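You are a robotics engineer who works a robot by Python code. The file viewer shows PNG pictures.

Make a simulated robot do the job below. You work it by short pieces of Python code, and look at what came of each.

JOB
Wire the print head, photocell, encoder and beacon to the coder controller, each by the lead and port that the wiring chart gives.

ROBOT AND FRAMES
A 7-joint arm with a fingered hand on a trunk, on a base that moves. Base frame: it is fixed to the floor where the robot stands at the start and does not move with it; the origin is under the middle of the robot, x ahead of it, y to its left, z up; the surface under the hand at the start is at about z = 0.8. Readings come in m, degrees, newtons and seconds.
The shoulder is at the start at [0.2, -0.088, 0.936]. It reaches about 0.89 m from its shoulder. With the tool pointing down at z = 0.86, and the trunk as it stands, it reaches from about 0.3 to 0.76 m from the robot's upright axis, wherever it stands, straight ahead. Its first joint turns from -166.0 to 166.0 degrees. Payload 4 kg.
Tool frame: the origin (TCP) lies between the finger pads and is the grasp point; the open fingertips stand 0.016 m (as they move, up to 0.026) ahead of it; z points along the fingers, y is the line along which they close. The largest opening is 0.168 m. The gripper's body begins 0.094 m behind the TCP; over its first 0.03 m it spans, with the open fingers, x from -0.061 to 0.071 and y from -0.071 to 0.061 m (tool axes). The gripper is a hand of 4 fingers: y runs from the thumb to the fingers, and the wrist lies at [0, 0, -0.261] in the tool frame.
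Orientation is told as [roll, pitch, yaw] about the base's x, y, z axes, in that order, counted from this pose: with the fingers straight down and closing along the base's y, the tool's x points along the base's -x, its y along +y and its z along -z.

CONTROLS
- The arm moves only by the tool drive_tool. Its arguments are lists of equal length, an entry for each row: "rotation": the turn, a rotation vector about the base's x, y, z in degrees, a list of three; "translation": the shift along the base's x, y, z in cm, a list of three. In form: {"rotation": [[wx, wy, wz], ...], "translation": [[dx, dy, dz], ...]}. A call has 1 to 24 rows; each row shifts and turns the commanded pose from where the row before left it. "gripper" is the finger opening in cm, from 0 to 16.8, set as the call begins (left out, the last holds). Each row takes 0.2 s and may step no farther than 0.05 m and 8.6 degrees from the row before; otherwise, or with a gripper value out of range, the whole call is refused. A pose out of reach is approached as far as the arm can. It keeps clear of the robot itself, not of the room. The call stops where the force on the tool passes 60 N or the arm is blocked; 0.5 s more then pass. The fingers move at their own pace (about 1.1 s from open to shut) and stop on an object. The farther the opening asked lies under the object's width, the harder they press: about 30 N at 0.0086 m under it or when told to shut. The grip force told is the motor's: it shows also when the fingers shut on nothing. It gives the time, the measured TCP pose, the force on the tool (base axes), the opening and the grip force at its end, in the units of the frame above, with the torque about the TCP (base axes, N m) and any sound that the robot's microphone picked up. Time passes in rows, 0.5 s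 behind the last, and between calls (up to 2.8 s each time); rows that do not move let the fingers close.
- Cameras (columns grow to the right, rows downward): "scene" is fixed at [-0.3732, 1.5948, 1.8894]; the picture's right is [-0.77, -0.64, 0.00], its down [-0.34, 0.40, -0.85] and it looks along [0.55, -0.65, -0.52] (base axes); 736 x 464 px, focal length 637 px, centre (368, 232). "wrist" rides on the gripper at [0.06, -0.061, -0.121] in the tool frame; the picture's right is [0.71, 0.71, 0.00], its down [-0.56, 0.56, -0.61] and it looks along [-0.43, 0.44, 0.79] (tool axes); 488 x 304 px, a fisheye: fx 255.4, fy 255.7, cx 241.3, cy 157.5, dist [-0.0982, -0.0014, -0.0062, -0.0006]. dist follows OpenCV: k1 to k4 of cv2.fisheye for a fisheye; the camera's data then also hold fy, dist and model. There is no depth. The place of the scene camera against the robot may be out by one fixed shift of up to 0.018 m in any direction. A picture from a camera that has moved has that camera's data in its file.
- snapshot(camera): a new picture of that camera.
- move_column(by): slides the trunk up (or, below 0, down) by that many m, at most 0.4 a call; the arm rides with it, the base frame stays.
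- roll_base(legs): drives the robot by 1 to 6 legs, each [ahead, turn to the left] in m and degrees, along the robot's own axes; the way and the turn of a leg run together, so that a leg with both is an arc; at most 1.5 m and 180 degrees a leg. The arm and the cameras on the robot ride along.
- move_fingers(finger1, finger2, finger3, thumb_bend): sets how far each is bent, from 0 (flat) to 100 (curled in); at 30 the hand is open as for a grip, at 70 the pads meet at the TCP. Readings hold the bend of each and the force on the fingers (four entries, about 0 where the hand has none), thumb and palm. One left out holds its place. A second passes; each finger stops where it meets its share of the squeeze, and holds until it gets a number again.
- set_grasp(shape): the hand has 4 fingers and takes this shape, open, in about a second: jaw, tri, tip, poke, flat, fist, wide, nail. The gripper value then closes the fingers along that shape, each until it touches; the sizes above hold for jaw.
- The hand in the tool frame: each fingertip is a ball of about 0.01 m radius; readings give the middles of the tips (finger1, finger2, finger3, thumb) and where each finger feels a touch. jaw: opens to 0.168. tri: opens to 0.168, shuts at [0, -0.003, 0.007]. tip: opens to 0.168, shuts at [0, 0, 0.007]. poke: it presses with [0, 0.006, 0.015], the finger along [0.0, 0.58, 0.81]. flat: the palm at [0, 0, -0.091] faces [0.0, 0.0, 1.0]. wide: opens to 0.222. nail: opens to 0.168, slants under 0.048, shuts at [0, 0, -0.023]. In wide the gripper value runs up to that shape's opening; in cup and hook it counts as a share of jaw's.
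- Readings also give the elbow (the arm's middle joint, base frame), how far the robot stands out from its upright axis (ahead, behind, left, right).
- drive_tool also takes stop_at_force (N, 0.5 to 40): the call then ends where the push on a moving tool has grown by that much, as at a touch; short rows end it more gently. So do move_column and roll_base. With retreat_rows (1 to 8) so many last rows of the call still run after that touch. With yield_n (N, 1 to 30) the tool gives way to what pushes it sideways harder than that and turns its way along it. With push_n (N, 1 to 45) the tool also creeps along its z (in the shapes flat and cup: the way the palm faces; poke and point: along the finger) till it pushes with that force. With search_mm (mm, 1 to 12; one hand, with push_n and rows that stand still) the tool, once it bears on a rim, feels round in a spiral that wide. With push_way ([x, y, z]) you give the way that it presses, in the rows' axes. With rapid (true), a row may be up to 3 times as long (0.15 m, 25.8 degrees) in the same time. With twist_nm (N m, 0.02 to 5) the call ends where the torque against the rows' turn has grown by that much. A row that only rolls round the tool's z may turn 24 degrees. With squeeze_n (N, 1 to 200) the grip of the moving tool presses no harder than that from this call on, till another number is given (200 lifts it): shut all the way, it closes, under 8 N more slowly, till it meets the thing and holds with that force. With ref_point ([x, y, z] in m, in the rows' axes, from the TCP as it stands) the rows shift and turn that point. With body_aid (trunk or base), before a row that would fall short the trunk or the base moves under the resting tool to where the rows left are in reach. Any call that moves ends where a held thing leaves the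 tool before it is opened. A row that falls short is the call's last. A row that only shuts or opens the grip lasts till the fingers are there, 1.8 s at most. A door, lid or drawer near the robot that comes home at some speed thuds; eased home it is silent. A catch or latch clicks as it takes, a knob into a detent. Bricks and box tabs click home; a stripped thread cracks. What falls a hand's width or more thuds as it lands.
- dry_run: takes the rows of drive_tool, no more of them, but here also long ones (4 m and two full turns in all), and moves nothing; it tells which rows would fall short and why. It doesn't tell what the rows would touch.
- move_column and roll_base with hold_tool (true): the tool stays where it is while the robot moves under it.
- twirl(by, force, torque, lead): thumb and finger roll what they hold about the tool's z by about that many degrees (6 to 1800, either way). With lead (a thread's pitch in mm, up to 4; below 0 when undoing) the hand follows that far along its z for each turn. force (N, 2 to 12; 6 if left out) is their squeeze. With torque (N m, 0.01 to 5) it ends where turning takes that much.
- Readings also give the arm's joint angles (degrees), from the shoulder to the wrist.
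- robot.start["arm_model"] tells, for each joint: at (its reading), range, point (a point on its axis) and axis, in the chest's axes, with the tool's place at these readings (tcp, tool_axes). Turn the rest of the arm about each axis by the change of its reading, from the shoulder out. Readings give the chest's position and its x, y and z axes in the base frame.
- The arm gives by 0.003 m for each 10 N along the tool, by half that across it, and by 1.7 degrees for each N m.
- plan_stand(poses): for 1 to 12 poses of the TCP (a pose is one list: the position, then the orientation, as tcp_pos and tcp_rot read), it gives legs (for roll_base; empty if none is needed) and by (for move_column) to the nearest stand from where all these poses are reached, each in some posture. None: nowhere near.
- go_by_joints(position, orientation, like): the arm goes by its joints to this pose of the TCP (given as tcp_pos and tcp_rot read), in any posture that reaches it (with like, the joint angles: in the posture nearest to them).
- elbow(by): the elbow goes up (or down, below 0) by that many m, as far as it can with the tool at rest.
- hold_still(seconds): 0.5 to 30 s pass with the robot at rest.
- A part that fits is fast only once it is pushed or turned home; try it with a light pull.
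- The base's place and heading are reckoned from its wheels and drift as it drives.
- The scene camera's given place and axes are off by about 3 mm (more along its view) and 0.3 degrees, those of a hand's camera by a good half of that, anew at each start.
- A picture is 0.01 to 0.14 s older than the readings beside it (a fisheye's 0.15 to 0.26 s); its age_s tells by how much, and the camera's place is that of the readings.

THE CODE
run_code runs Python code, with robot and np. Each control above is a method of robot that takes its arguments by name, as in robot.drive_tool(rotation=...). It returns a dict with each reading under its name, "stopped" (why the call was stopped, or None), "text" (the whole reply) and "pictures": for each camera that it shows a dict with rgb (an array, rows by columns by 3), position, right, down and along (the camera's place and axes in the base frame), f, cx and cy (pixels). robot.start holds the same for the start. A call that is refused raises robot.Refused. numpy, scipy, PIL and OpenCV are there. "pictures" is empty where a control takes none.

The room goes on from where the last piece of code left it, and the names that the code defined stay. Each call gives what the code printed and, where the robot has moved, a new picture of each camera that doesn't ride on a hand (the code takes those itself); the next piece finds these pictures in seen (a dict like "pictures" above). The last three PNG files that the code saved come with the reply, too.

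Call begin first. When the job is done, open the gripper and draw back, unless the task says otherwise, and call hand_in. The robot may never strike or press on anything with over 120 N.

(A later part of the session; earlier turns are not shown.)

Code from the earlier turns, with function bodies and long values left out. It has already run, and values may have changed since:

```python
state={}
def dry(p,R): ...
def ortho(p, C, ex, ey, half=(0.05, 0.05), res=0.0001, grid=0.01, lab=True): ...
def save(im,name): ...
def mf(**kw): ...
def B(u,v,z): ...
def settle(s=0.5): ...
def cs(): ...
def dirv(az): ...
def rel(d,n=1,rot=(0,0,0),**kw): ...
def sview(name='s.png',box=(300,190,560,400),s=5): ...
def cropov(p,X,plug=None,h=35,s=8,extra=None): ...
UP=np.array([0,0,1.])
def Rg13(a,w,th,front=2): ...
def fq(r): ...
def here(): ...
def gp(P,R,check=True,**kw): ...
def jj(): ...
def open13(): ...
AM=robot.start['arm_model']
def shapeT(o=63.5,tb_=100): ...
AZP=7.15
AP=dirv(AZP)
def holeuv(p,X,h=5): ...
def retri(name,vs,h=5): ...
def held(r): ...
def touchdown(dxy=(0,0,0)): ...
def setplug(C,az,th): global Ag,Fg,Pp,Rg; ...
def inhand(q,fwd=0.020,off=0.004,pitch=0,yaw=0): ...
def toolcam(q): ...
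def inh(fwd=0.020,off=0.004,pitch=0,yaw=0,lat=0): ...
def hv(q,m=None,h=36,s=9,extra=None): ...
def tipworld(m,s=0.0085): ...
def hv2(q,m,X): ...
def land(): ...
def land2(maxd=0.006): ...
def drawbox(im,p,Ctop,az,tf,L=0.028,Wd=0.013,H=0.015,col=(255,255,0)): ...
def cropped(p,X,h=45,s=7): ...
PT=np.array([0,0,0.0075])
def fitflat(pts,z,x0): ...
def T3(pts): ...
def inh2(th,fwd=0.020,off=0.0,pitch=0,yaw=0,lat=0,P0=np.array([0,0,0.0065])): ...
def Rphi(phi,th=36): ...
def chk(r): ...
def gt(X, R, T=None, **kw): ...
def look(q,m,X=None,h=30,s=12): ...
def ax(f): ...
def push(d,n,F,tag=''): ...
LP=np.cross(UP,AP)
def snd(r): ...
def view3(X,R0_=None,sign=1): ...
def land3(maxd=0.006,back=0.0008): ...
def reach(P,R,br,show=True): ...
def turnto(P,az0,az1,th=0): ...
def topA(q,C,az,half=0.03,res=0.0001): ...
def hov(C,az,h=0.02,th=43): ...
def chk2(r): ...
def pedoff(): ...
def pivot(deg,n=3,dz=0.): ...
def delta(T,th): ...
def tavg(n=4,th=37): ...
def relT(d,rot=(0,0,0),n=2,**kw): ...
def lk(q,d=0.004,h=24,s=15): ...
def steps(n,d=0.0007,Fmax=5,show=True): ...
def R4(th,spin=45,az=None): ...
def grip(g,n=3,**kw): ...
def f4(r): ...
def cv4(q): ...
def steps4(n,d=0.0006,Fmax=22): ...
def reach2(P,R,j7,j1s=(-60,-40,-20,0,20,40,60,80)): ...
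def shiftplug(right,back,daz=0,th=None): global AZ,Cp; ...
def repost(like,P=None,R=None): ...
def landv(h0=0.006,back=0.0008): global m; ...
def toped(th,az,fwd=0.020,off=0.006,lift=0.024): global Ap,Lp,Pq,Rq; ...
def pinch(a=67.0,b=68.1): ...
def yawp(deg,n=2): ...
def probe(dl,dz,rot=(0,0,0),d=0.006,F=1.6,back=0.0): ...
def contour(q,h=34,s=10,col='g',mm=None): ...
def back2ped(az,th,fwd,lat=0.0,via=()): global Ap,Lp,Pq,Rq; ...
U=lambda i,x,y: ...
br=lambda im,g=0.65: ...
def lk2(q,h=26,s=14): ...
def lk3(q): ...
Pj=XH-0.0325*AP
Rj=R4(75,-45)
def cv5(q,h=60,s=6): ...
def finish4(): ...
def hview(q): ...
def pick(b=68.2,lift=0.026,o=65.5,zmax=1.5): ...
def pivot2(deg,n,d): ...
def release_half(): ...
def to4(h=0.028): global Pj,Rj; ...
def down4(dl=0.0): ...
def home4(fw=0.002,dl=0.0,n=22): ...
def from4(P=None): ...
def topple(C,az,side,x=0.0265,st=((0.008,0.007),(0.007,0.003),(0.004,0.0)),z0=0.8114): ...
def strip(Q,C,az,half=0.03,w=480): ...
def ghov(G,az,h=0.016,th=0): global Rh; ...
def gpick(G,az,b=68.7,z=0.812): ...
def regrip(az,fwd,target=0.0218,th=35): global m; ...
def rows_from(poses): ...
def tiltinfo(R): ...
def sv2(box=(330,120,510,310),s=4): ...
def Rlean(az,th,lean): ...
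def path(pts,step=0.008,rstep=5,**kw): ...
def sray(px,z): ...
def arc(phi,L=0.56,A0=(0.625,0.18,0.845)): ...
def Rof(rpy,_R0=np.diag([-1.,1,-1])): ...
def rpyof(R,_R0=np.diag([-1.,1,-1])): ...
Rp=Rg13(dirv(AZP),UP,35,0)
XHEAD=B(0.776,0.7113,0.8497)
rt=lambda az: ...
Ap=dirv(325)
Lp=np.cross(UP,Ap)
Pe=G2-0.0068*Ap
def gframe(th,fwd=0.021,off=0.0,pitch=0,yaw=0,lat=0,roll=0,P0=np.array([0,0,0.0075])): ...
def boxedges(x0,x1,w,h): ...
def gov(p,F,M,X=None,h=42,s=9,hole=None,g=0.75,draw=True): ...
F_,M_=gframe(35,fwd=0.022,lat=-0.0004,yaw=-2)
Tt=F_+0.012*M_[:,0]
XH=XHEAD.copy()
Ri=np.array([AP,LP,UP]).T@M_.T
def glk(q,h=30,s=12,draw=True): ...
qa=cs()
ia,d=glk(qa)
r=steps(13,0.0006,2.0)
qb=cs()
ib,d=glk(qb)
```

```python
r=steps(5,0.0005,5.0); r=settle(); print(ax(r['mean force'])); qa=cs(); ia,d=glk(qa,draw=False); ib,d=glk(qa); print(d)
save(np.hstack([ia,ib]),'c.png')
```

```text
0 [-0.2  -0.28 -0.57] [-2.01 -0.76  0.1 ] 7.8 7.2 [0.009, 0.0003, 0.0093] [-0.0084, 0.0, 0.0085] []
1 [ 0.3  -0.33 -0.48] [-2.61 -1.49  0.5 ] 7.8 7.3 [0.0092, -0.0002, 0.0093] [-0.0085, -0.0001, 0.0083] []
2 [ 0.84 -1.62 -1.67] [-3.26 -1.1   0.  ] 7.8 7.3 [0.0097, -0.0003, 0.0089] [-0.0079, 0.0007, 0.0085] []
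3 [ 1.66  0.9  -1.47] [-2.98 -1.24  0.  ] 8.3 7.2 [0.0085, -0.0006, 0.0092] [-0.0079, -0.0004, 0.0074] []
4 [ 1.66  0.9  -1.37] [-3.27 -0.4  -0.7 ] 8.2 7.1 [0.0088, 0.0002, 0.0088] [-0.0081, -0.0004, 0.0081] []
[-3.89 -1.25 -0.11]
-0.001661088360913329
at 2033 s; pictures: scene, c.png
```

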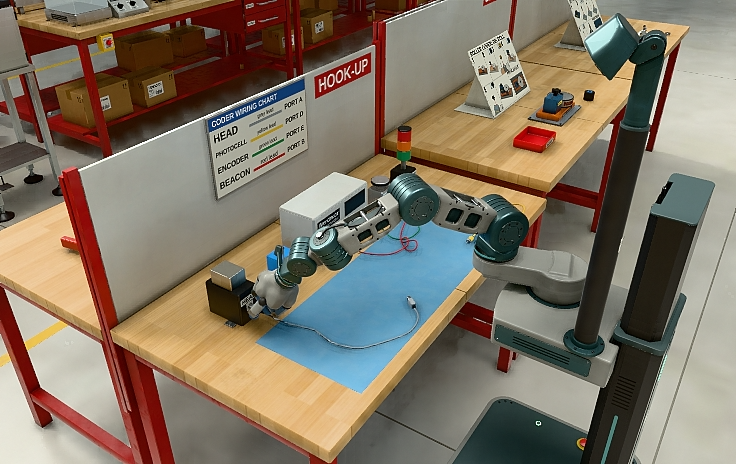

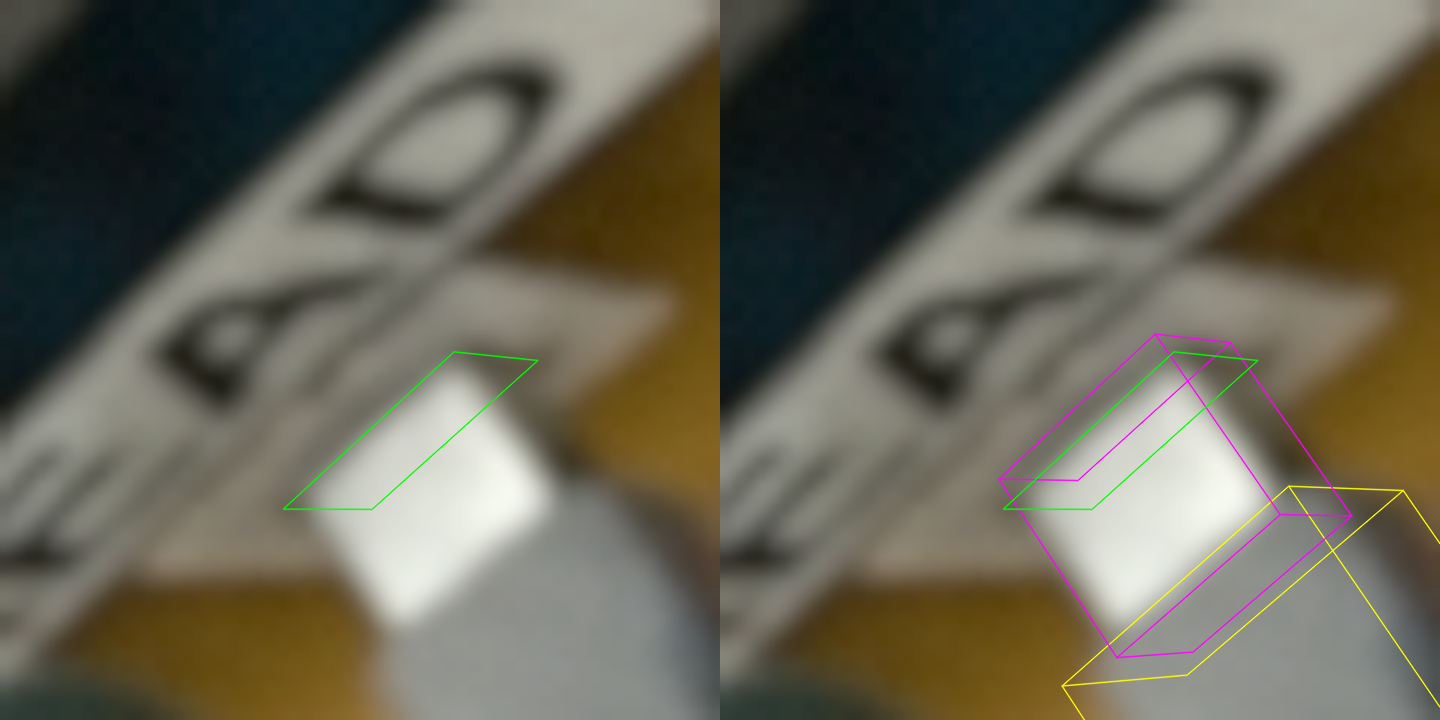

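```python
r=rel(-0.0005*LP); r=steps(16,0.0005,7.0); r=settle(); print(ax(r['mean force'])); qa=cs(); ia,d=glk(qa,h=36,s=10,draw=False); ib,d=glk(qa,h=36,s=10); print(d)
save(np.hstack([ia,ib]),'c.png')
```

```text
0 [ 4.69  0.92 -1.97] [-4.75 -0.92  1.  ] 8.3 7.4 [0.0093, -0.0005, 0.0083] [-0.0081, 0.0, 0.0088] []
1 [ 4.7   1.02 -2.07] [-4.99 -1.19 -0.6 ] 8.4 7.3 [0.009, 0.001, 0.0091] [-0.0081, 0.0004, 0.0081] []
2 [ 3.97  0.01 -1.47] [-3.1  -0.62 -0.4 ] 8.0 7.4 [0.0092, 0.0, 0.0093] [-0.0078, -0.0002, 0.0076] []
3 [ 4.51  0.34 -1.67] [-3.63 -0.85 -0.5 ] 8.5 7.2 [0.0092, 0.0, 0.0096] [-0.0081, -0.0004, 0.0087] []
4 [ 6.79 -0.74 -1.28] [-1.03 -0.17 -0.1 ] 3.5 3.3 [0.0092, -0.0002, 0.0075] [-0.0082, -0.0002, 0.0057] []
5 [ 6.38 -0.22 -0.77] [-2.48  0.31 -0.3 ] 5.9 5.7 [0.009, -0.0003, 0.0065] [-0.0078, -0.0005, 0.0069] []
6 [ 9.7  -1.85 -1.07] [-1.05 -0.37 -0.3 ] 3.5 3.0 [0.007, -0.0001, 0.0077] [-0.011, 0.0001, 0.0073] []
7 [ 9.94 -1.32 -1.6 ] [-1.74 -0.19 -0.4 ] 6.2 5.1 [0.0072, 0.0002, 0.0069] [-0.0096, 0.0002, 0.0059] []
8 [10.39  0.33 -1.38] [ 0.02 -0.61  0.5 ] 2.2 1.3 [0.008, 0.0006, 0.0075] [-0.0086, 0.0006, 0.0065] ['stopped in row 1: the held thing left the tool; the commanded pose is now the measured one']
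[-0.13 -1.05 -0.12]
-0.010386706134595436
at 2039 s; pictures: scene, c.png
```

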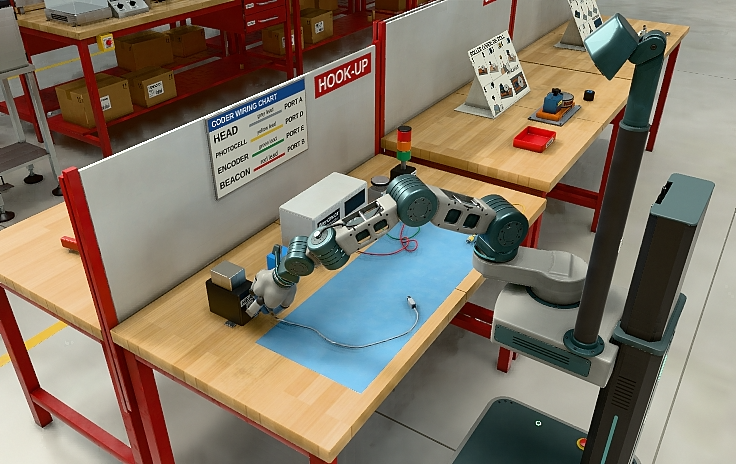

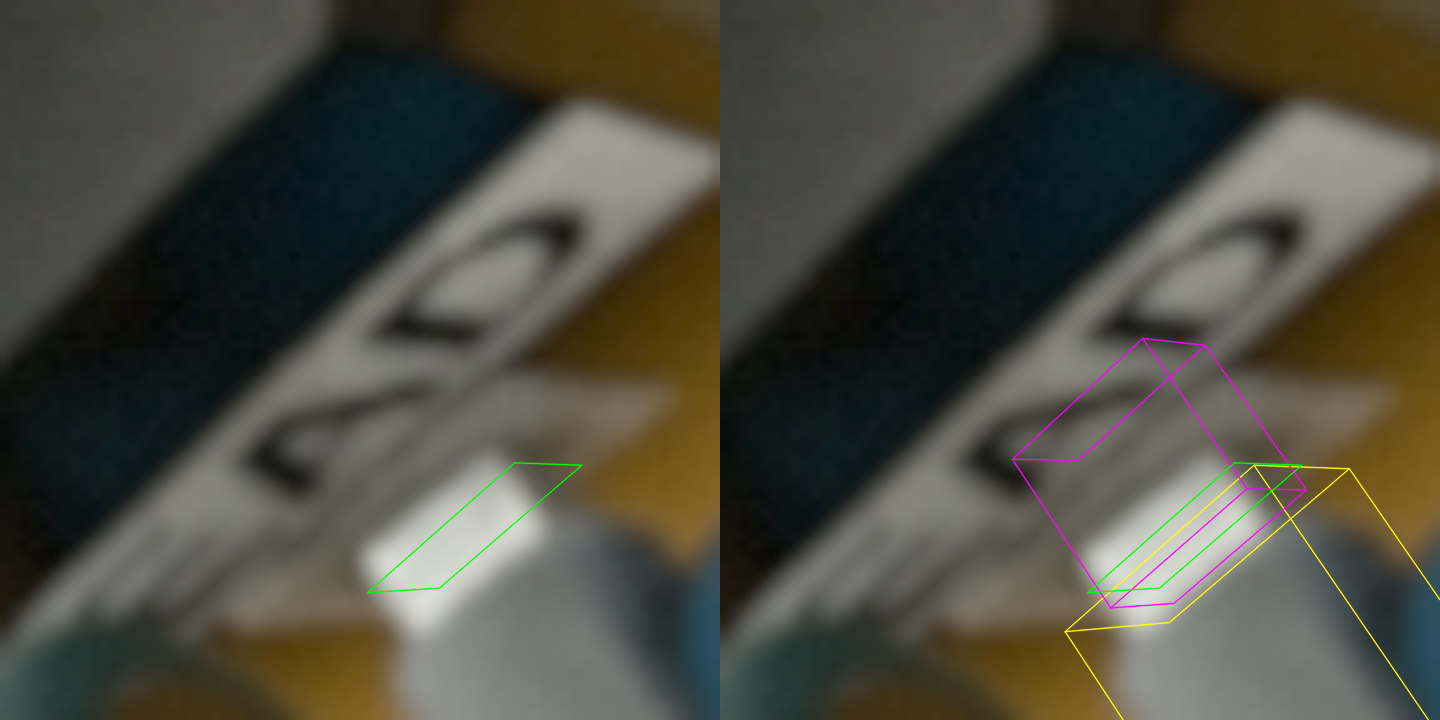

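```python
r=mf(finger1=68.2,finger3=68.2); fq(r)
if min(r['finger forces'][0],r['finger forces'][2])<6: r=mf(finger1=68.8,finger3=68.8); fq(r)
for i in range(8):
    r=rel(0.0005*AP,n=1); F=ax(r['force']); print(i,ax((here()-XH)*1000),F,r['finger forces'][0],r['finger forces'][2],[s for s in snd(r) if not s.startswith('joints allow')])
    if abs(F[0])>7 or r['stopped'] or r['finger forces'][0]<4: break
r=settle(); print(ax(r['mean force'])); qa=cs(); ia,d=glk(qa,h=36,s=10,draw=False); save(np.hstack([ia,cv5(qa)]),'c.png')
```

```text
t=2040.6 f1=(11.0,7.4) f3=(-18.5,7.3) F=3.6,2.2 oth=0.0,0.1 grip=3.7 ext=[-0.6, -1.9, -0.4] touch=[0.0057, -0.0009, 0.0079],[-0.0126, 0.0002, 0.0063] 
t=2042.4 f1=(15.5,7.8) f3=(-14.9,7.0) F=1.9,1.6 oth=0.0,0.0 grip=1.6 ext=[-0.1, -0.2, -0.4] touch=[0.0086, 0.0003, 0.0082],[-0.0076, -0.0009, 0.0068] 
0 [-23.78  -0.61  -1.31] [ 0.5  -0.06 -0.9 ] 5.0 4.3 []
1 [-24.86   0.52  -0.83] [-2.   -0.66  0.  ] 2.6 2.0 []
[-2.2  -0.81  0.23]
at 2044 s; pictures: scene, c.png
```

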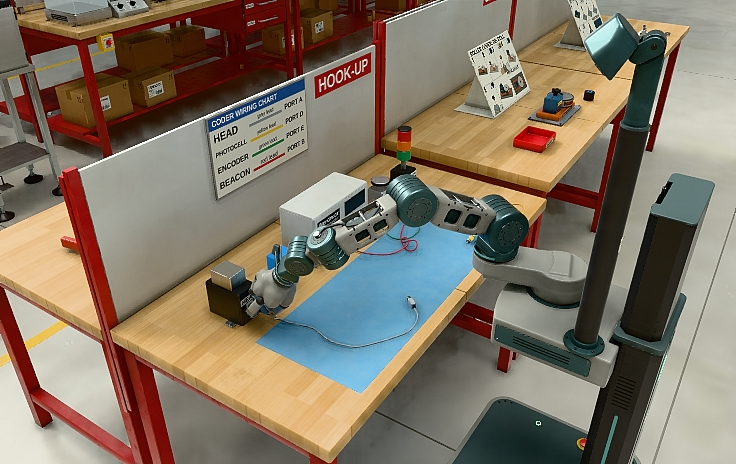

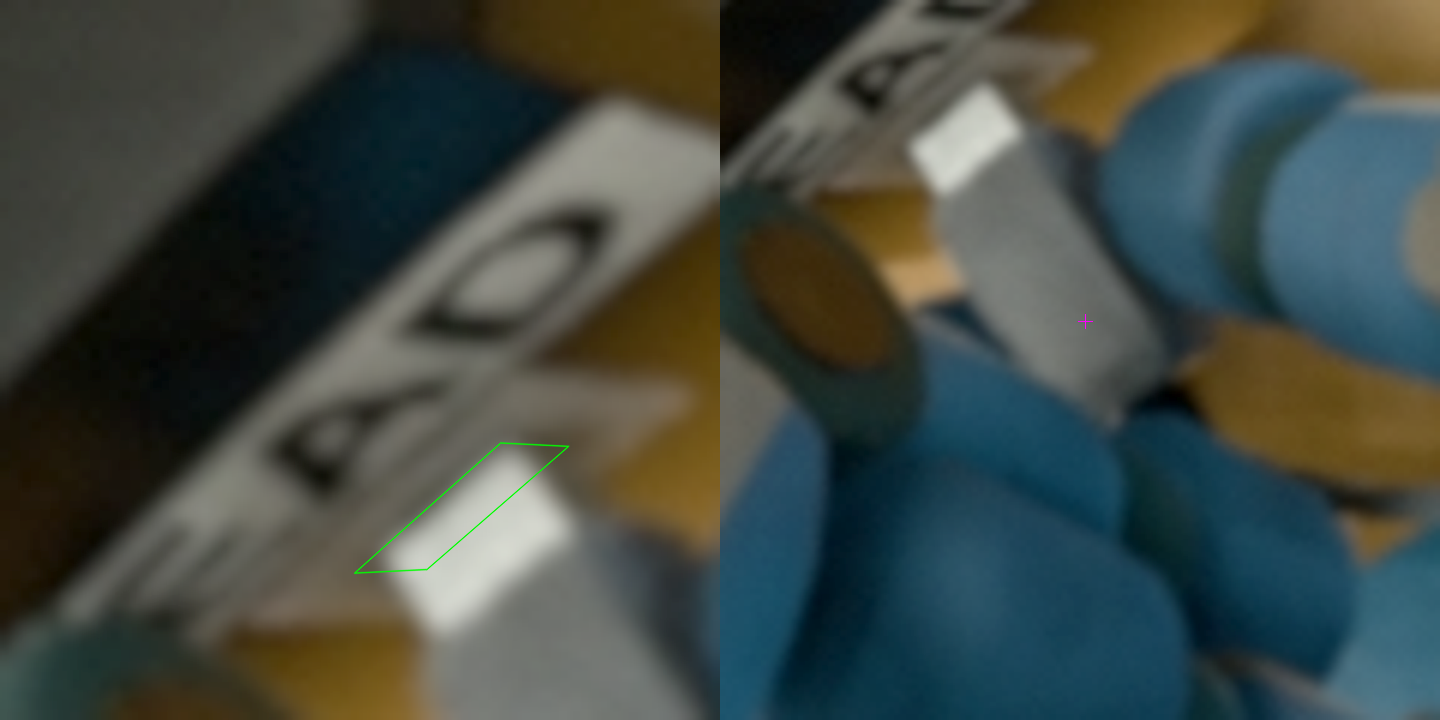

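```python
r=mf(finger1=65.5,finger3=65.5); fq(r); settle(1); qa=cs()
r=mf(finger1=62,finger3=62); fq(r)
r=rel([0,0,0.012]-0.003*AP,n=2); r=rel([0,0,0.04]-0.025*AP,n=3); settle(); qb=cs()
save(np.hstack([cv5(qa),br(cropov(qb,XH-0.02*AP,None,h=40,s=9),0.8)]),'c.png')
sview('s.png',box=(200,255,320,355),s=8);
```

```text
t=2045.1 f1=(20.4,7.7) f3=(-20.3,7.6) F=0.1,0.0 oth=0.0,0.0 grip=0.0 ext=[0.3, 0.0, 0.6] touch=None,None 
t=2047.0 f1=(26.0,6.9) f3=(-25.5,6.5) F=0.0,0.0 oth=0.0,0.0 grip=0.0 ext=[-0.1, -0.3, -0.1] touch=None,None
at 2049 s; pictures: scene, c.png, s.png
```

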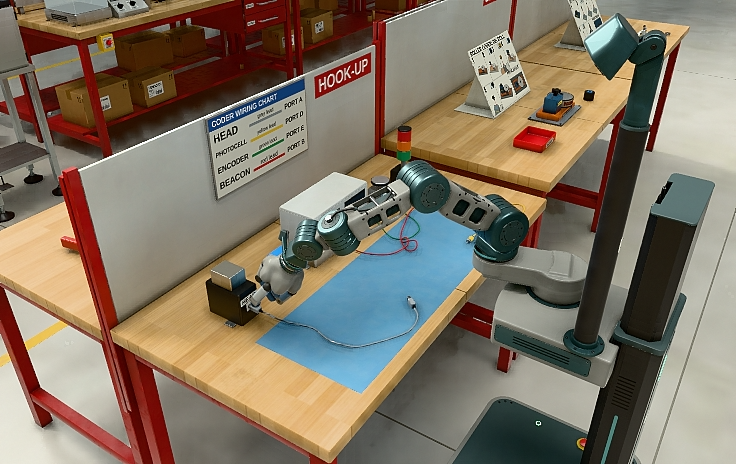

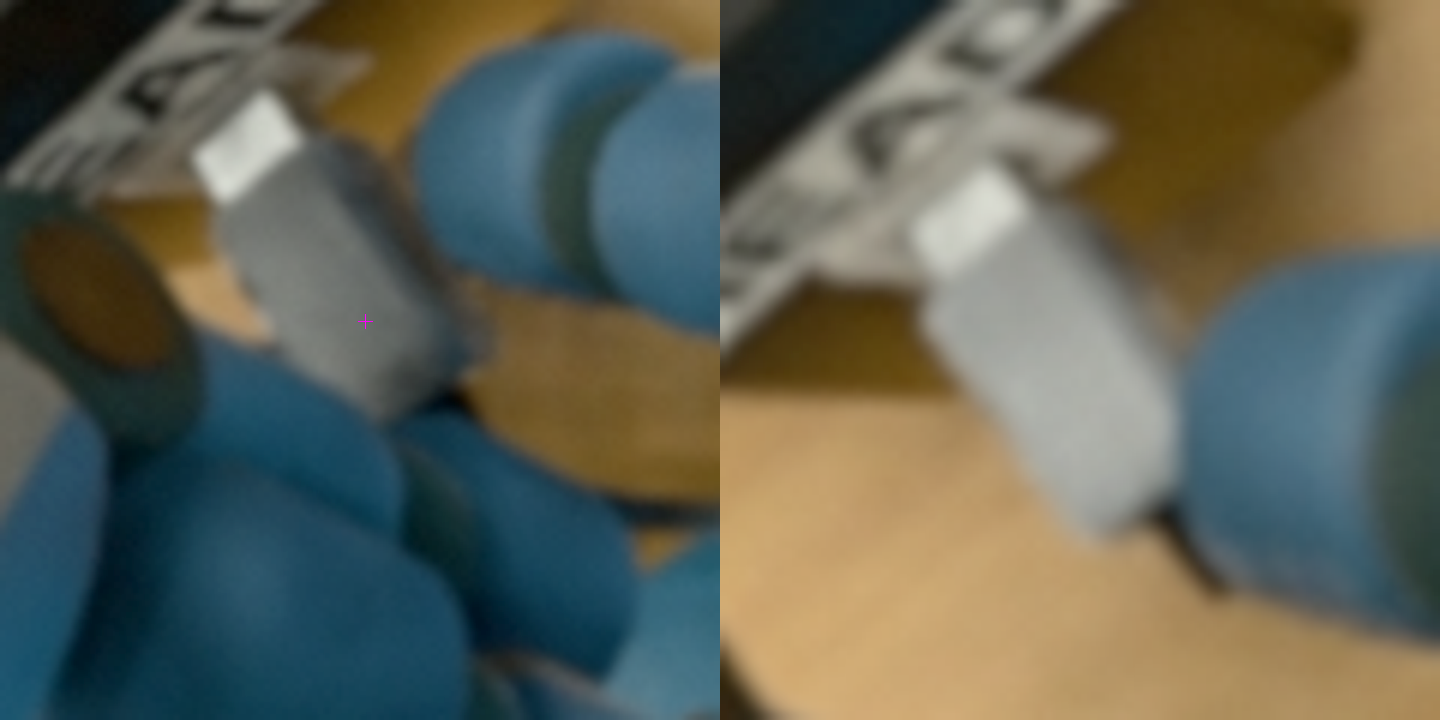

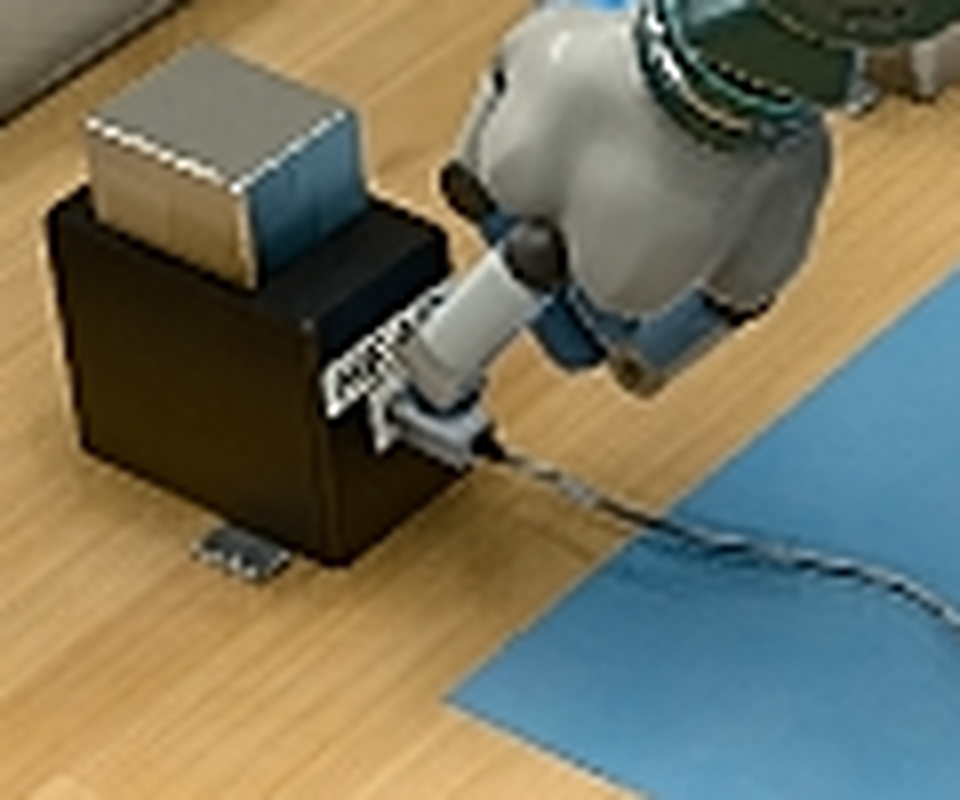

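```python
XH=XHEAD+[0,0,-0.0007]
def to4g(back=0.030,h=0.028):
    global Pj,Rj
    gp(XH-0.125*AP+[0,0,0.12],state['R'],step=0.03)
    open13(); r=grip(3.8)
    Pj=XH-back*AP; Rj=R4(75,-45)
    gp(Pj-0.05*AP+[0,0,0.10],Rj,rstep=7); jj()
    gp(Pj+[0,0,0.055],Rj,step=0.015); gp(Pj+[0,0,h],Rj,step=0.008); r=settle(); f4(r); jj(); return cs()
q=to4g(0.029)
MW=np.array([AP,LP,UP]).T
save(np.hstack([cv5(q),gov(q,XH-0.0067*AP,MW,h=40,s=9)]),'c.png')
sview('s.png',box=(200,220,400,370),s=6);
```

```text
J [-19.8, -57.0, 54.5, 90.9, 69.7, -2.6, -172.0] elbow [0.2628, 0.5991, 1.1955] pinchB [0.6955 0.7111 0.9493]
t 2065.1 w 0.0391 g 0.1 F [0.1, 0.0, 0.0, 0.1, 0.1, 0.1] ext [ 0.07 -0.07 -0.01] tips [[29, 0, 7], [1, 28, 6], [-27, 0, 7], [0, -28, 6]] touch [] 
J [-31.3, -35.0, 66.5, 84.0, 64.3, -12.6, -170.7] elbow [0.2953, 0.6333, 1.1397] pinchB [0.7481 0.7117 0.8747]
at 2065 s; pictures: scene, c.png, s.png
```

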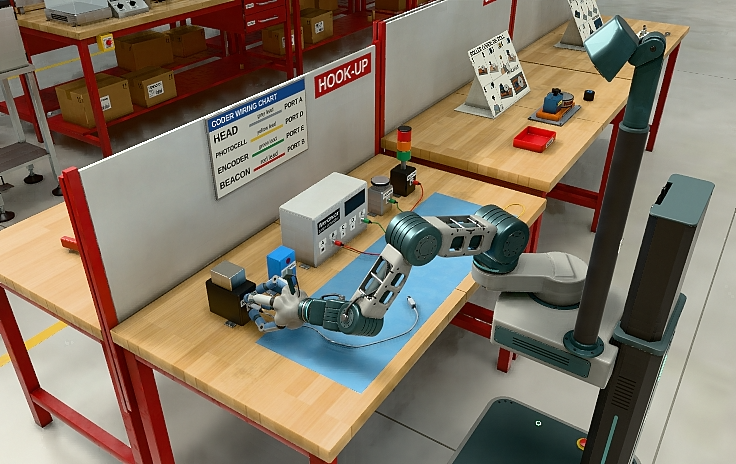

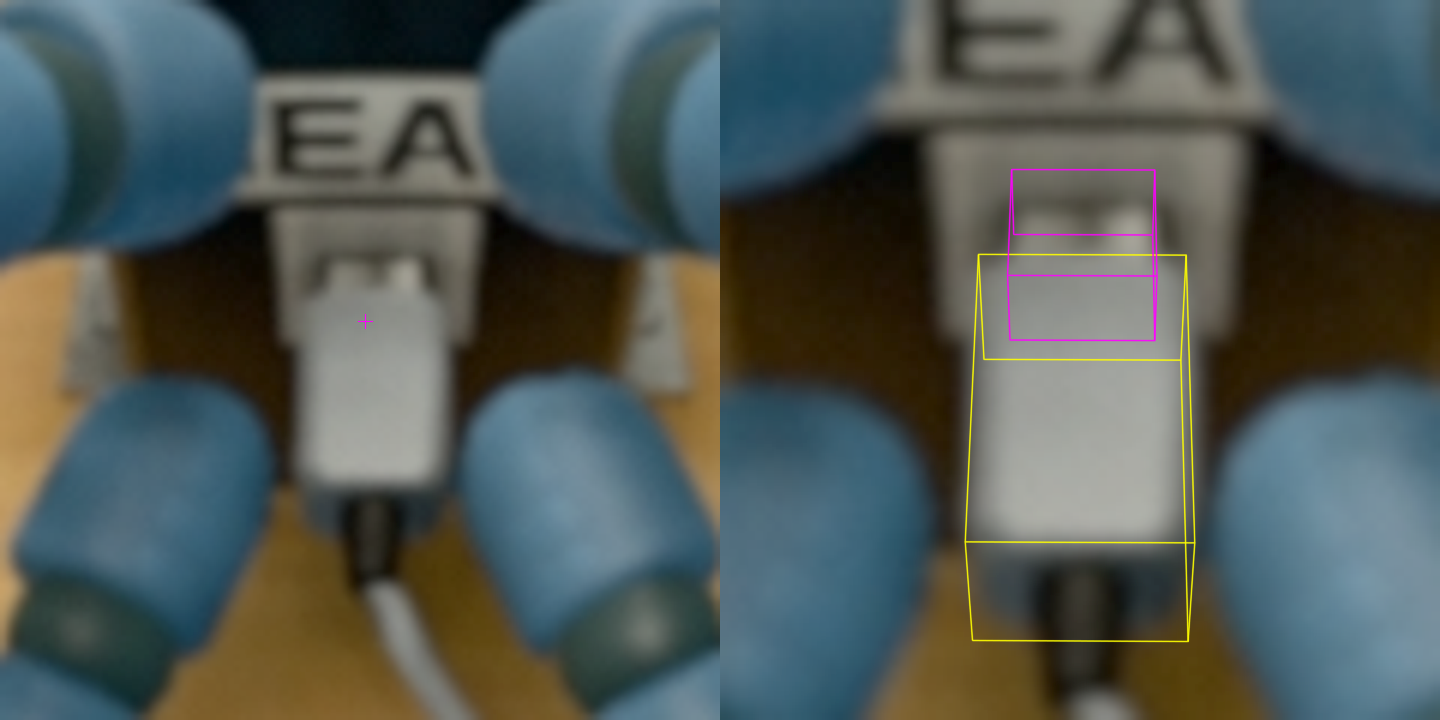

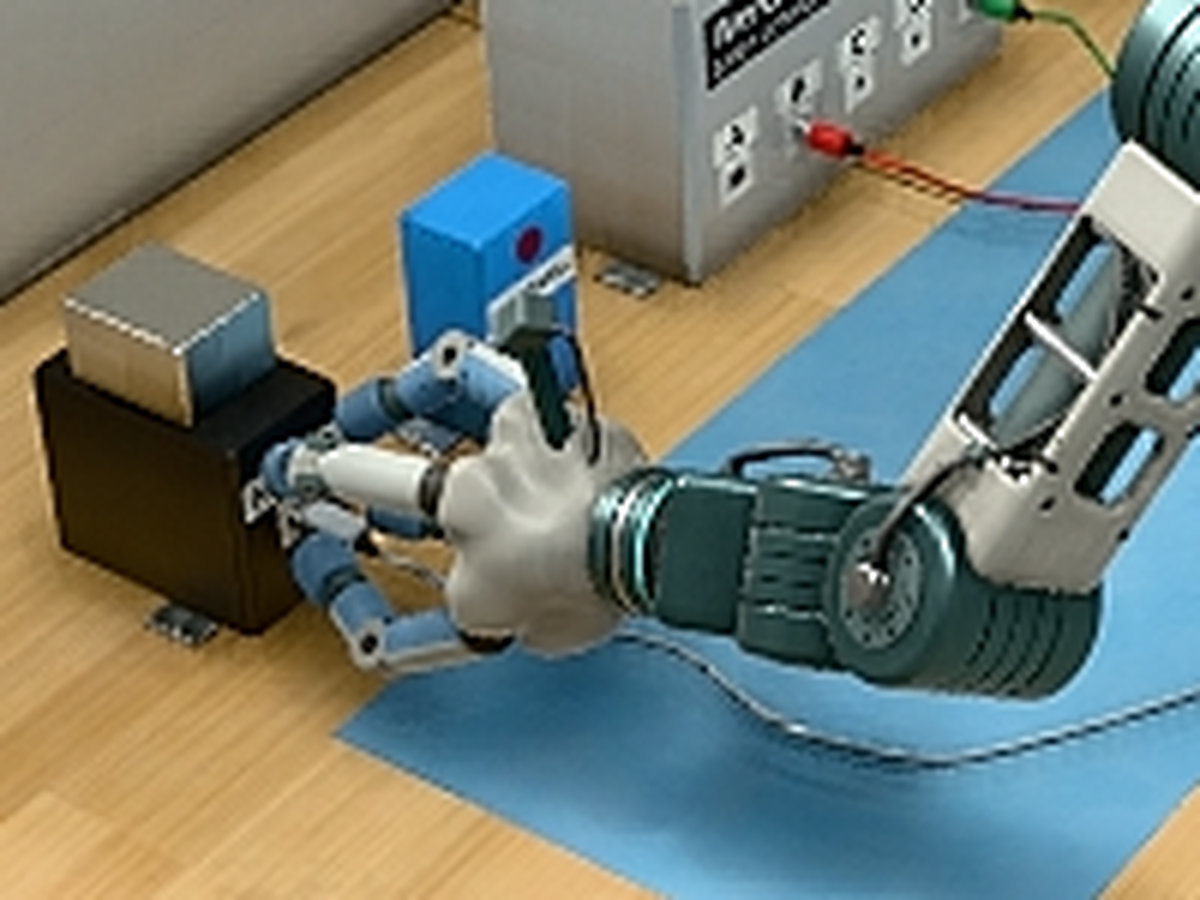

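```python
print(AM['range'] if 'range' in AM else [j['range'] for j in AM['joints']])
print(dry(Pj-Rj@PT,Rj).split('\n')[0]); print(dry(Pj+0.012*AP-Rj@PT,Rj).split('\n')[0])
down4(-0.6)
```

```text
[[-164.0, 164.0], [-135.0, 135.0], [-84.0, 118.0], [2.0, 147.0], [-84.0, 84.0], [-115.0, 115.0], [-172.0, 172.0]]
every row is in reach
every row is in reach
t 2067.1 w 0.0391 g 0.1 F [0.0, 0.0, 0.0, 0.1, 0.0, 0.0] ext [ 0.11 -0.72 -1.2 ] tips [[29, 0, 7], [1, 28, 6], [-27, 0, 7], [0, -28, 6]] touch [] 
t 2068.6 w 0.0391 g 0.1 F [0.0, 0.0, 0.1, 0.0, 0.0, 0.0] ext [-0.1   0.01 -0.3 ] tips [[29, 0, 7], [1, 28, 6], [-27, 0, 7], [0, -28, 6]] touch [] 
[ 0.64 -0.96  0.53]
J [-32.0, -34.0, 71.0, 81.3, 64.6, -13.6, -169.1] elbow [0.2977, 0.6412, 1.1184] pinchB [0.7477 0.7101 0.8495]
at 2069 s; pictures: scene, c.png
```

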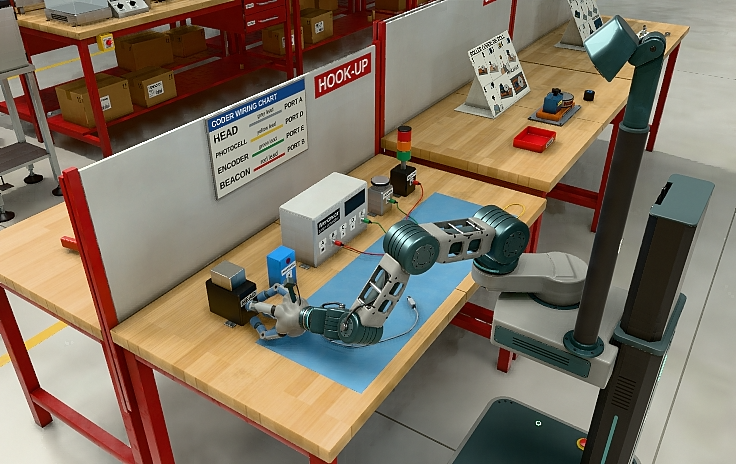

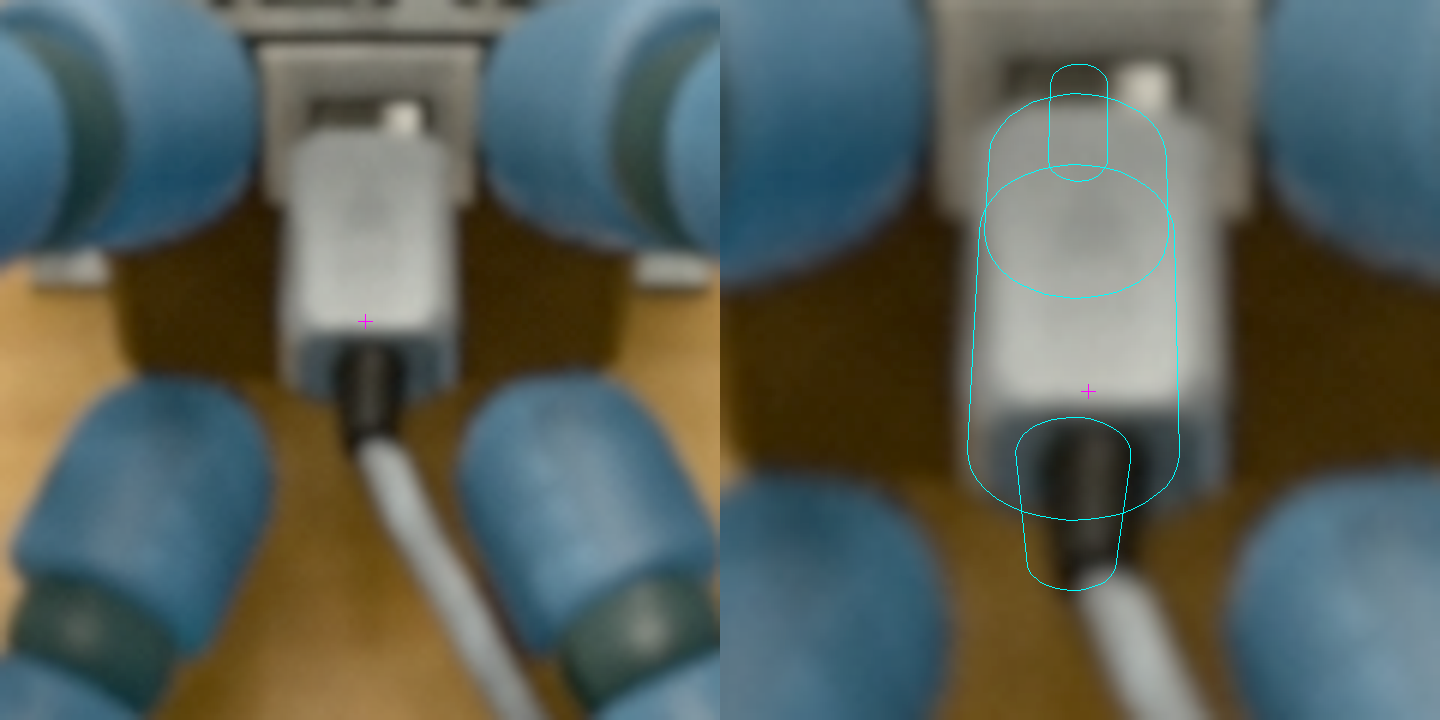

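```python
h_=home4(fw=0.001,dl=-0.2); print(h_)
```

```text
t 2071.2 w 0.0167 g 15.8 F [14.6, 15.5, 15.7, 0.0, 17.0, 0.0] ext [0.22 0.18 0.62] tips [[18, 0, 6], [0, 18, 7], [-18, 0, 7], [0, -17, 5]] touch [[10, 1, 8], [0, 12, 6], [-12, 1, 7], [-1, -11, 8]] 
t 2071.7 w 0.0168 g 15.7 F [14.7, 15.4, 15.7, 0.0, 17.0, 0.0] ext [1.01 0.64 1.34] tips [[18, 0, 6], [0, 18, 7], [-18, 0, 7], [0, -17, 5]] touch [[12, 1, 8], [0, 13, 6], [-12, 0, 5], [-1, -11, 8]] 
0 [-26.7    0.96   1.96] [0.92 0.89 1.8 ] [14.7, 15.5, 15.7, 0.0, 17.0, 0.1] []
1 [-26.49   1.05   2.06] [-1.97  0.35  0.8 ] [15.2, 16.2, 16.1, 0.0, 17.1, 0.1] []
2 [-26.72   0.05   0.96] [-2.95  1.38  0.5 ] [15.2, 16.3, 16.2, 0.0, 17.1, 0.1] []
3 [-26.72   0.05   1.06] [-3.16 -0.31  0.8 ] [15.0, 16.4, 16.3, 0.1, 17.1, 0.0] []
4 [-25.09   0.16   1.66] [-4.91 -0.59  1.4 ] [15.5, 16.7, 16.6, 0.0, 17.2, 0.0] []
5 [-24.78   0.22   1.56] [-5.97 -0.96  1.5 ] [15.7, 16.9, 16.7, 0.0, 17.2, 0.0] []
6 [-24.78   0.22   1.56] [-5.62 -0.61  0.7 ] [15.8, 16.8, 16.7, 0.0, 17.3, 0.0] []
7 [-24.86   0.42   1.85] [-7.73 -0.54  0.2 ] [16.2, 17.2, 16.9, 0.0, 17.4, 0.0] []
8 [-24.74   0.54   1.96] [-7.73 -0.54  0.3 ] [16.3, 17.4, 16.9, 0.0, 17.3, 0.0] []
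9 [-24.01   0.72   1.85] [-8.91 -1.91  1.5 ] [17.5, 17.6, 17.0, 0.0, 18.0, 0.0] []
10 [-23.9    0.83   1.96] [-10.04  -2.07   1.9 ] [17.4, 17.9, 17.0, 0.0, 17.7, 0.0] []
11 [-23.6    0.79   1.76] [-10.75  -2.18   2.1 ] [17.8, 17.8, 17.2, 0.0, 18.3, 0.0] []
12 [-23.89   0.1    2.45] [-12.88  -2.21   1.6 ] [17.8, 18.0, 17.4, 0.0, 17.8, 0.1] []
13 [-23.89   0.1    2.45] [-11.93  -1.93   1.3 ] [17.8, 18.0, 17.3, 0.0, 17.8, 0.0] []
14 [-23.69   0.08   2.25] [-12.83  -2.62   1.9 ] [18.4, 18.1, 17.4, 0.0, 18.2, 0.0] []
15 [-20.17  -0.76   1.76] [-9.38 -1.65  1.4 ] [17.1, 17.8, 17.5, 0.1, 17.9, 0.1] ['heard: snap']
True
at 2078 s; pictures: scene, c.png
```

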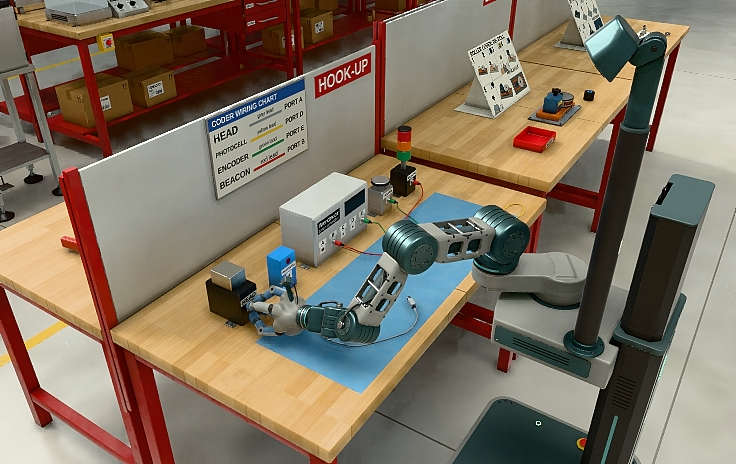

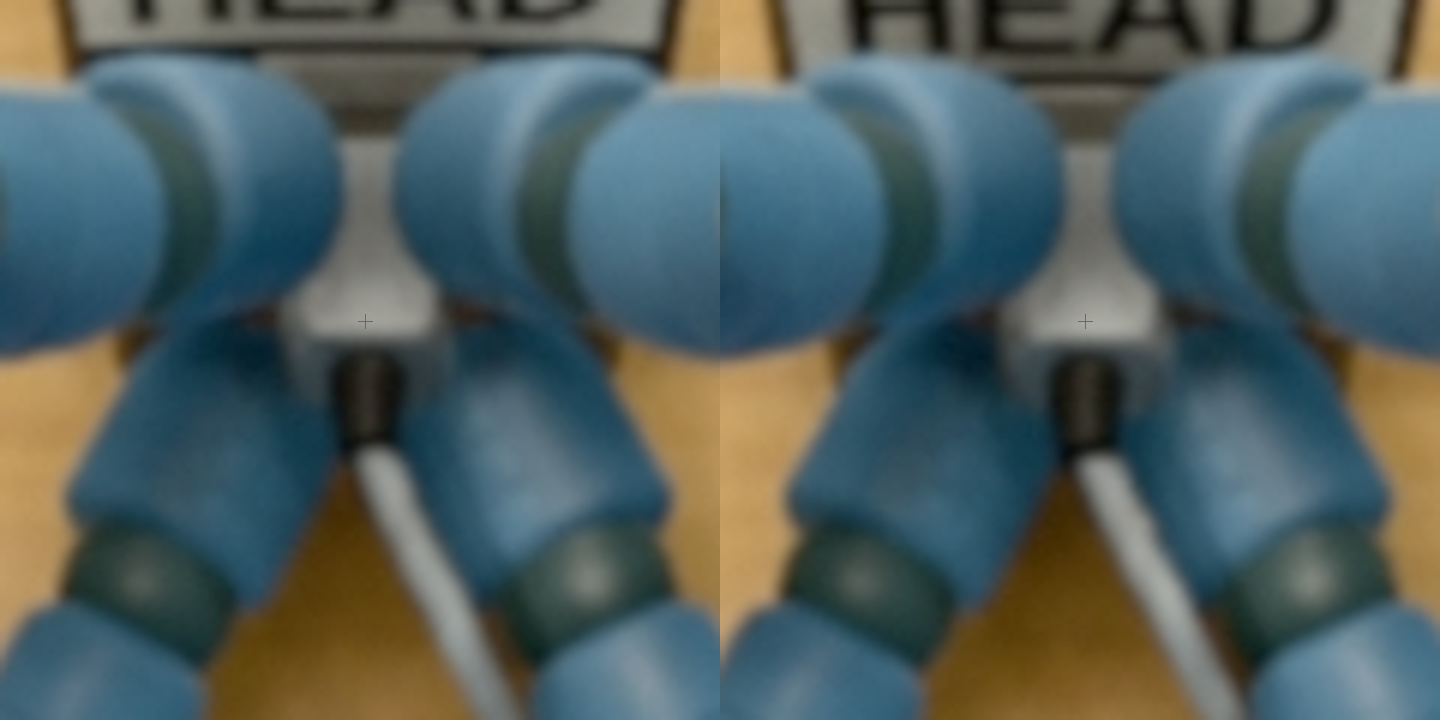

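```python
finish4()
```

```text
0 [-18.97  -0.09   2.26] [-9.43 -0.43  1.6 ] [17.8, 17.5, 17.2, 0.0, 18.3, 0.0] []
1 [-18.86  -0.01   2.26] [-10.01  -1.06   2.5 ] [17.7, 18.0, 17.3, 0.0, 17.9, 0.1] []
2 [-18.87  -0.03   2.35] [-11.88  -1.53   1.3 ] [17.6, 17.8, 17.6, 0.1, 18.0, 0.0] []
3 [-18.76   0.06   2.35] [-12.73  -3.44   0.5 ] [17.9, 18.2, 17.5, 0.1, 18.1, 0.0] []
4 [-18.76   0.05   2.34] [-13.11  -3.29   0.9 ] [17.9, 18.1, 17.6, 0.1, 18.1, 0.0] []
5 [-18.76   0.05   2.34] [-13.61  -3.23   0.9 ] [17.9, 18.1, 17.6, 0.1, 18.2, 0.0] []
6 [-18.65   0.14   2.34] [-16.13  -4.02   1.2 ] [18.3, 18.2, 17.7, 0.0, 18.2, 0.0] []
pull [-19.1   -0.29   2.27] [-0.42 -0.15  2.2 ] ["joints allow a turn about the tool's z of: [360.0, 0.0]"]
pull [-19.21  -0.39   2.26] [2.13 0.94 2.  ] ["joints allow a turn about the tool's z of: [360.0, 0.0]"]
pull [-19.21  -0.38   2.27] [2.01 0.76 1.9 ] ["joints allow a turn about the tool's z of: [360.0, 0.0]"]
pull [-19.21  -0.38   2.27] [2.49 0.59 1.1 ] ["joints allow a turn about the tool's z of: [360.0, 0.0]"]
pull [-19.32  -0.49   2.26] [5.78 2.7  1.4 ] ["joints allow a turn about the tool's z of: [360.0, 0.0]"]
mean [5.19 1.5  1.67]
t 2088.2 w 0.0362 g 0.1 F [0.0, 0.0, 0.1, 0.1, 0.1, 0.0] ext [1.07 0.43 0.32] tips [[27, 1, 7], [0, 28, 7], [-27, 0, 6], [0, -28, 8]] touch [] 
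t 2091.9 w 0.0366 g 0.1 F [0.0, 0.1, 0.0, 0.1, 0.0, 0.0] ext [-0.84 -0.3   1.1 ] tips [[27, 1, 7], [0, 28, 7], [-27, 0, 6], [0, -28, 8]] touch []
at 2092 s; pictures: scene, c.png
```

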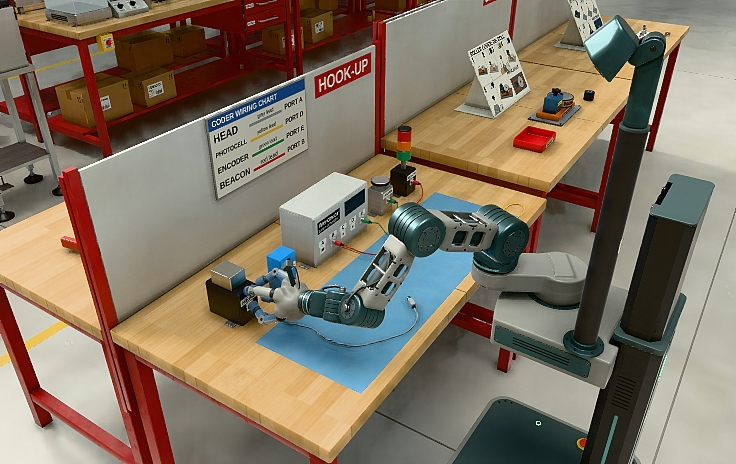

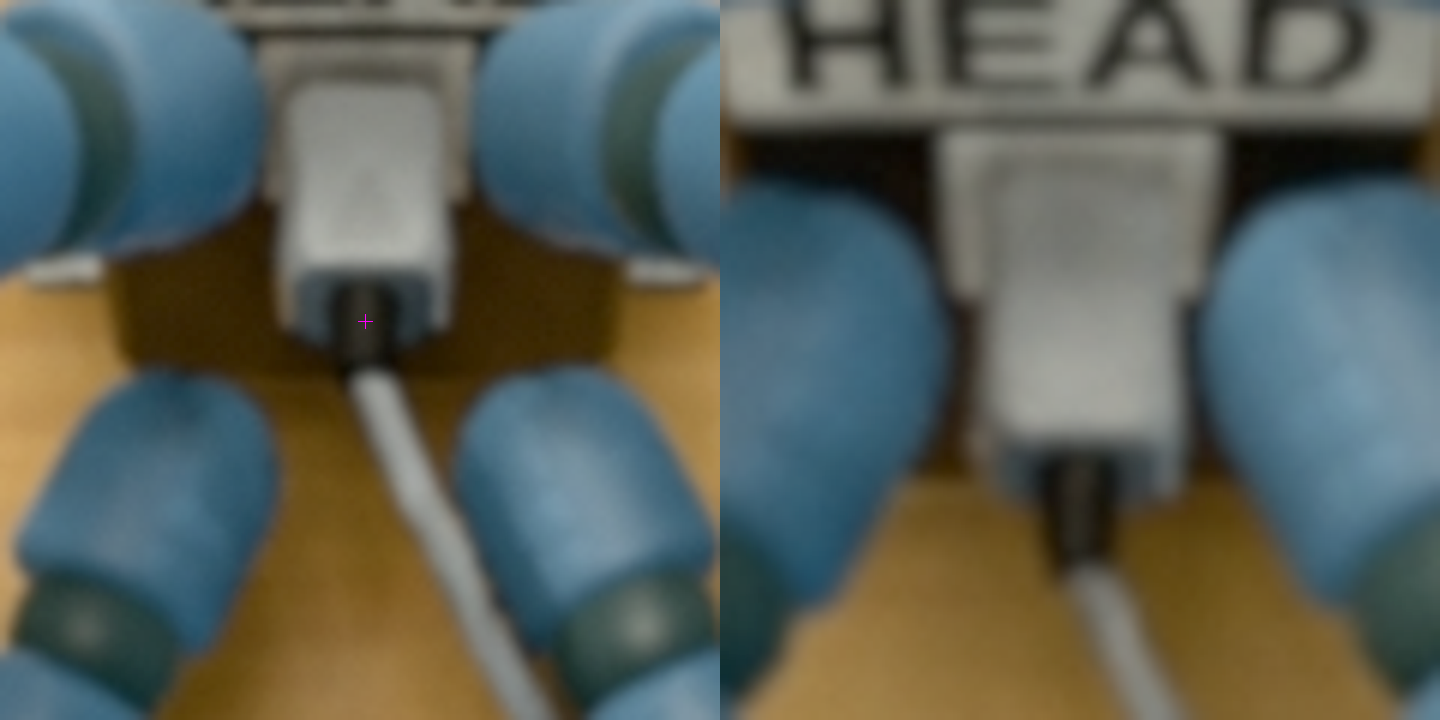

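```python
from4(); gp(B(0.62,0.66,0.98),Rg13(dirv(AZP-25),UP,30,0)); jj()
grip(3.6,squeeze_n=200); shapeT(65)
EST=dict(PHOTO=B(0.775,0.551,0.849),A=B(0.780,0.394,0.849),D=B(0.7815,0.239,0.849)); HVs={}
gp(B(0.66,0.60,0.93),Rp); 
for k in ('PHOTO','A','D'):
    X_=EST[k]; HVs[k]=[]
    gp(X_-0.075*AP+[0,0,0.05],Rp); 
    for off in (-0.05*AP+0.012*LP+[0,0,0.025],-0.045*AP-0.015*LP+[0,0,0.022]):
        gp(X_+off,Rp,step=0.015); settle(); HVs[k].append(cs()); jj()
    gp(X_-0.075*AP+[0,0,0.05],Rp)
save(np.vstack([np.hstack([ortho(HVs[k][i],EST[k],-LP,-UP,half=(0.025,0.022),res=0.0001) for k in EST]) for i in range(2)]),'o.png')
```

```text
J [-34.4, -29.5, 31.2, 80.4, 56.4, 53.3, -142.1] elbow [0.2691, 0.5565, 1.2736] pinchB [0.6198 0.661  0.9813]
[65.0, 100.0, 65.0, 99.0] [0.0, 0.0, 0.0, 0.0, 0.1, 0.0] [[0.0202, 0.0001, 0.0069], [0.0002, -0.0181, -0.0543], [-0.0215, 0.0002, 0.0069], [0.0, 0.0211, -0.0221]] 0.0266 0.0
J [-9.8, -36.8, 30.9, 106.3, 25.4, 15.3, -146.9] elbow [0.3465, 0.4701, 1.2721] pinchB [0.7234 0.5621 0.8749]
J [-7.1, -36.7, 30.1, 108.7, 23.8, 13.0, -148.2] elbow [0.355, 0.4552, 1.2764] pinchB [0.7308 0.5357 0.8708]
J [10.0, -41.7, 22.3, 121.4, 17.3, 5.1, -155.3] elbow [0.359, 0.3643, 1.3018] pinchB [0.7314 0.4037 0.8735]
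J [12.7, -41.1, 22.1, 122.2, 15.5, 3.8, -157.8] elbow [0.3635, 0.3487, 1.2989] pinchB [0.7347 0.3798 0.8717]
J [28.0, -38.4, 19.2, 126.0, 5.6, 0.0, -172.0] elbow [0.3568, 0.2645, 1.3083] pinchB [0.7321 0.2503 0.873 ]
J [39.3, -49.0, 23.1, 119.9, 5.2, 2.7, -172.7] elbow [0.3593, 0.2381, 1.2985] pinchB [0.7356 0.2239 0.8717]
at 2124 s; pictures: scene, o.png
```

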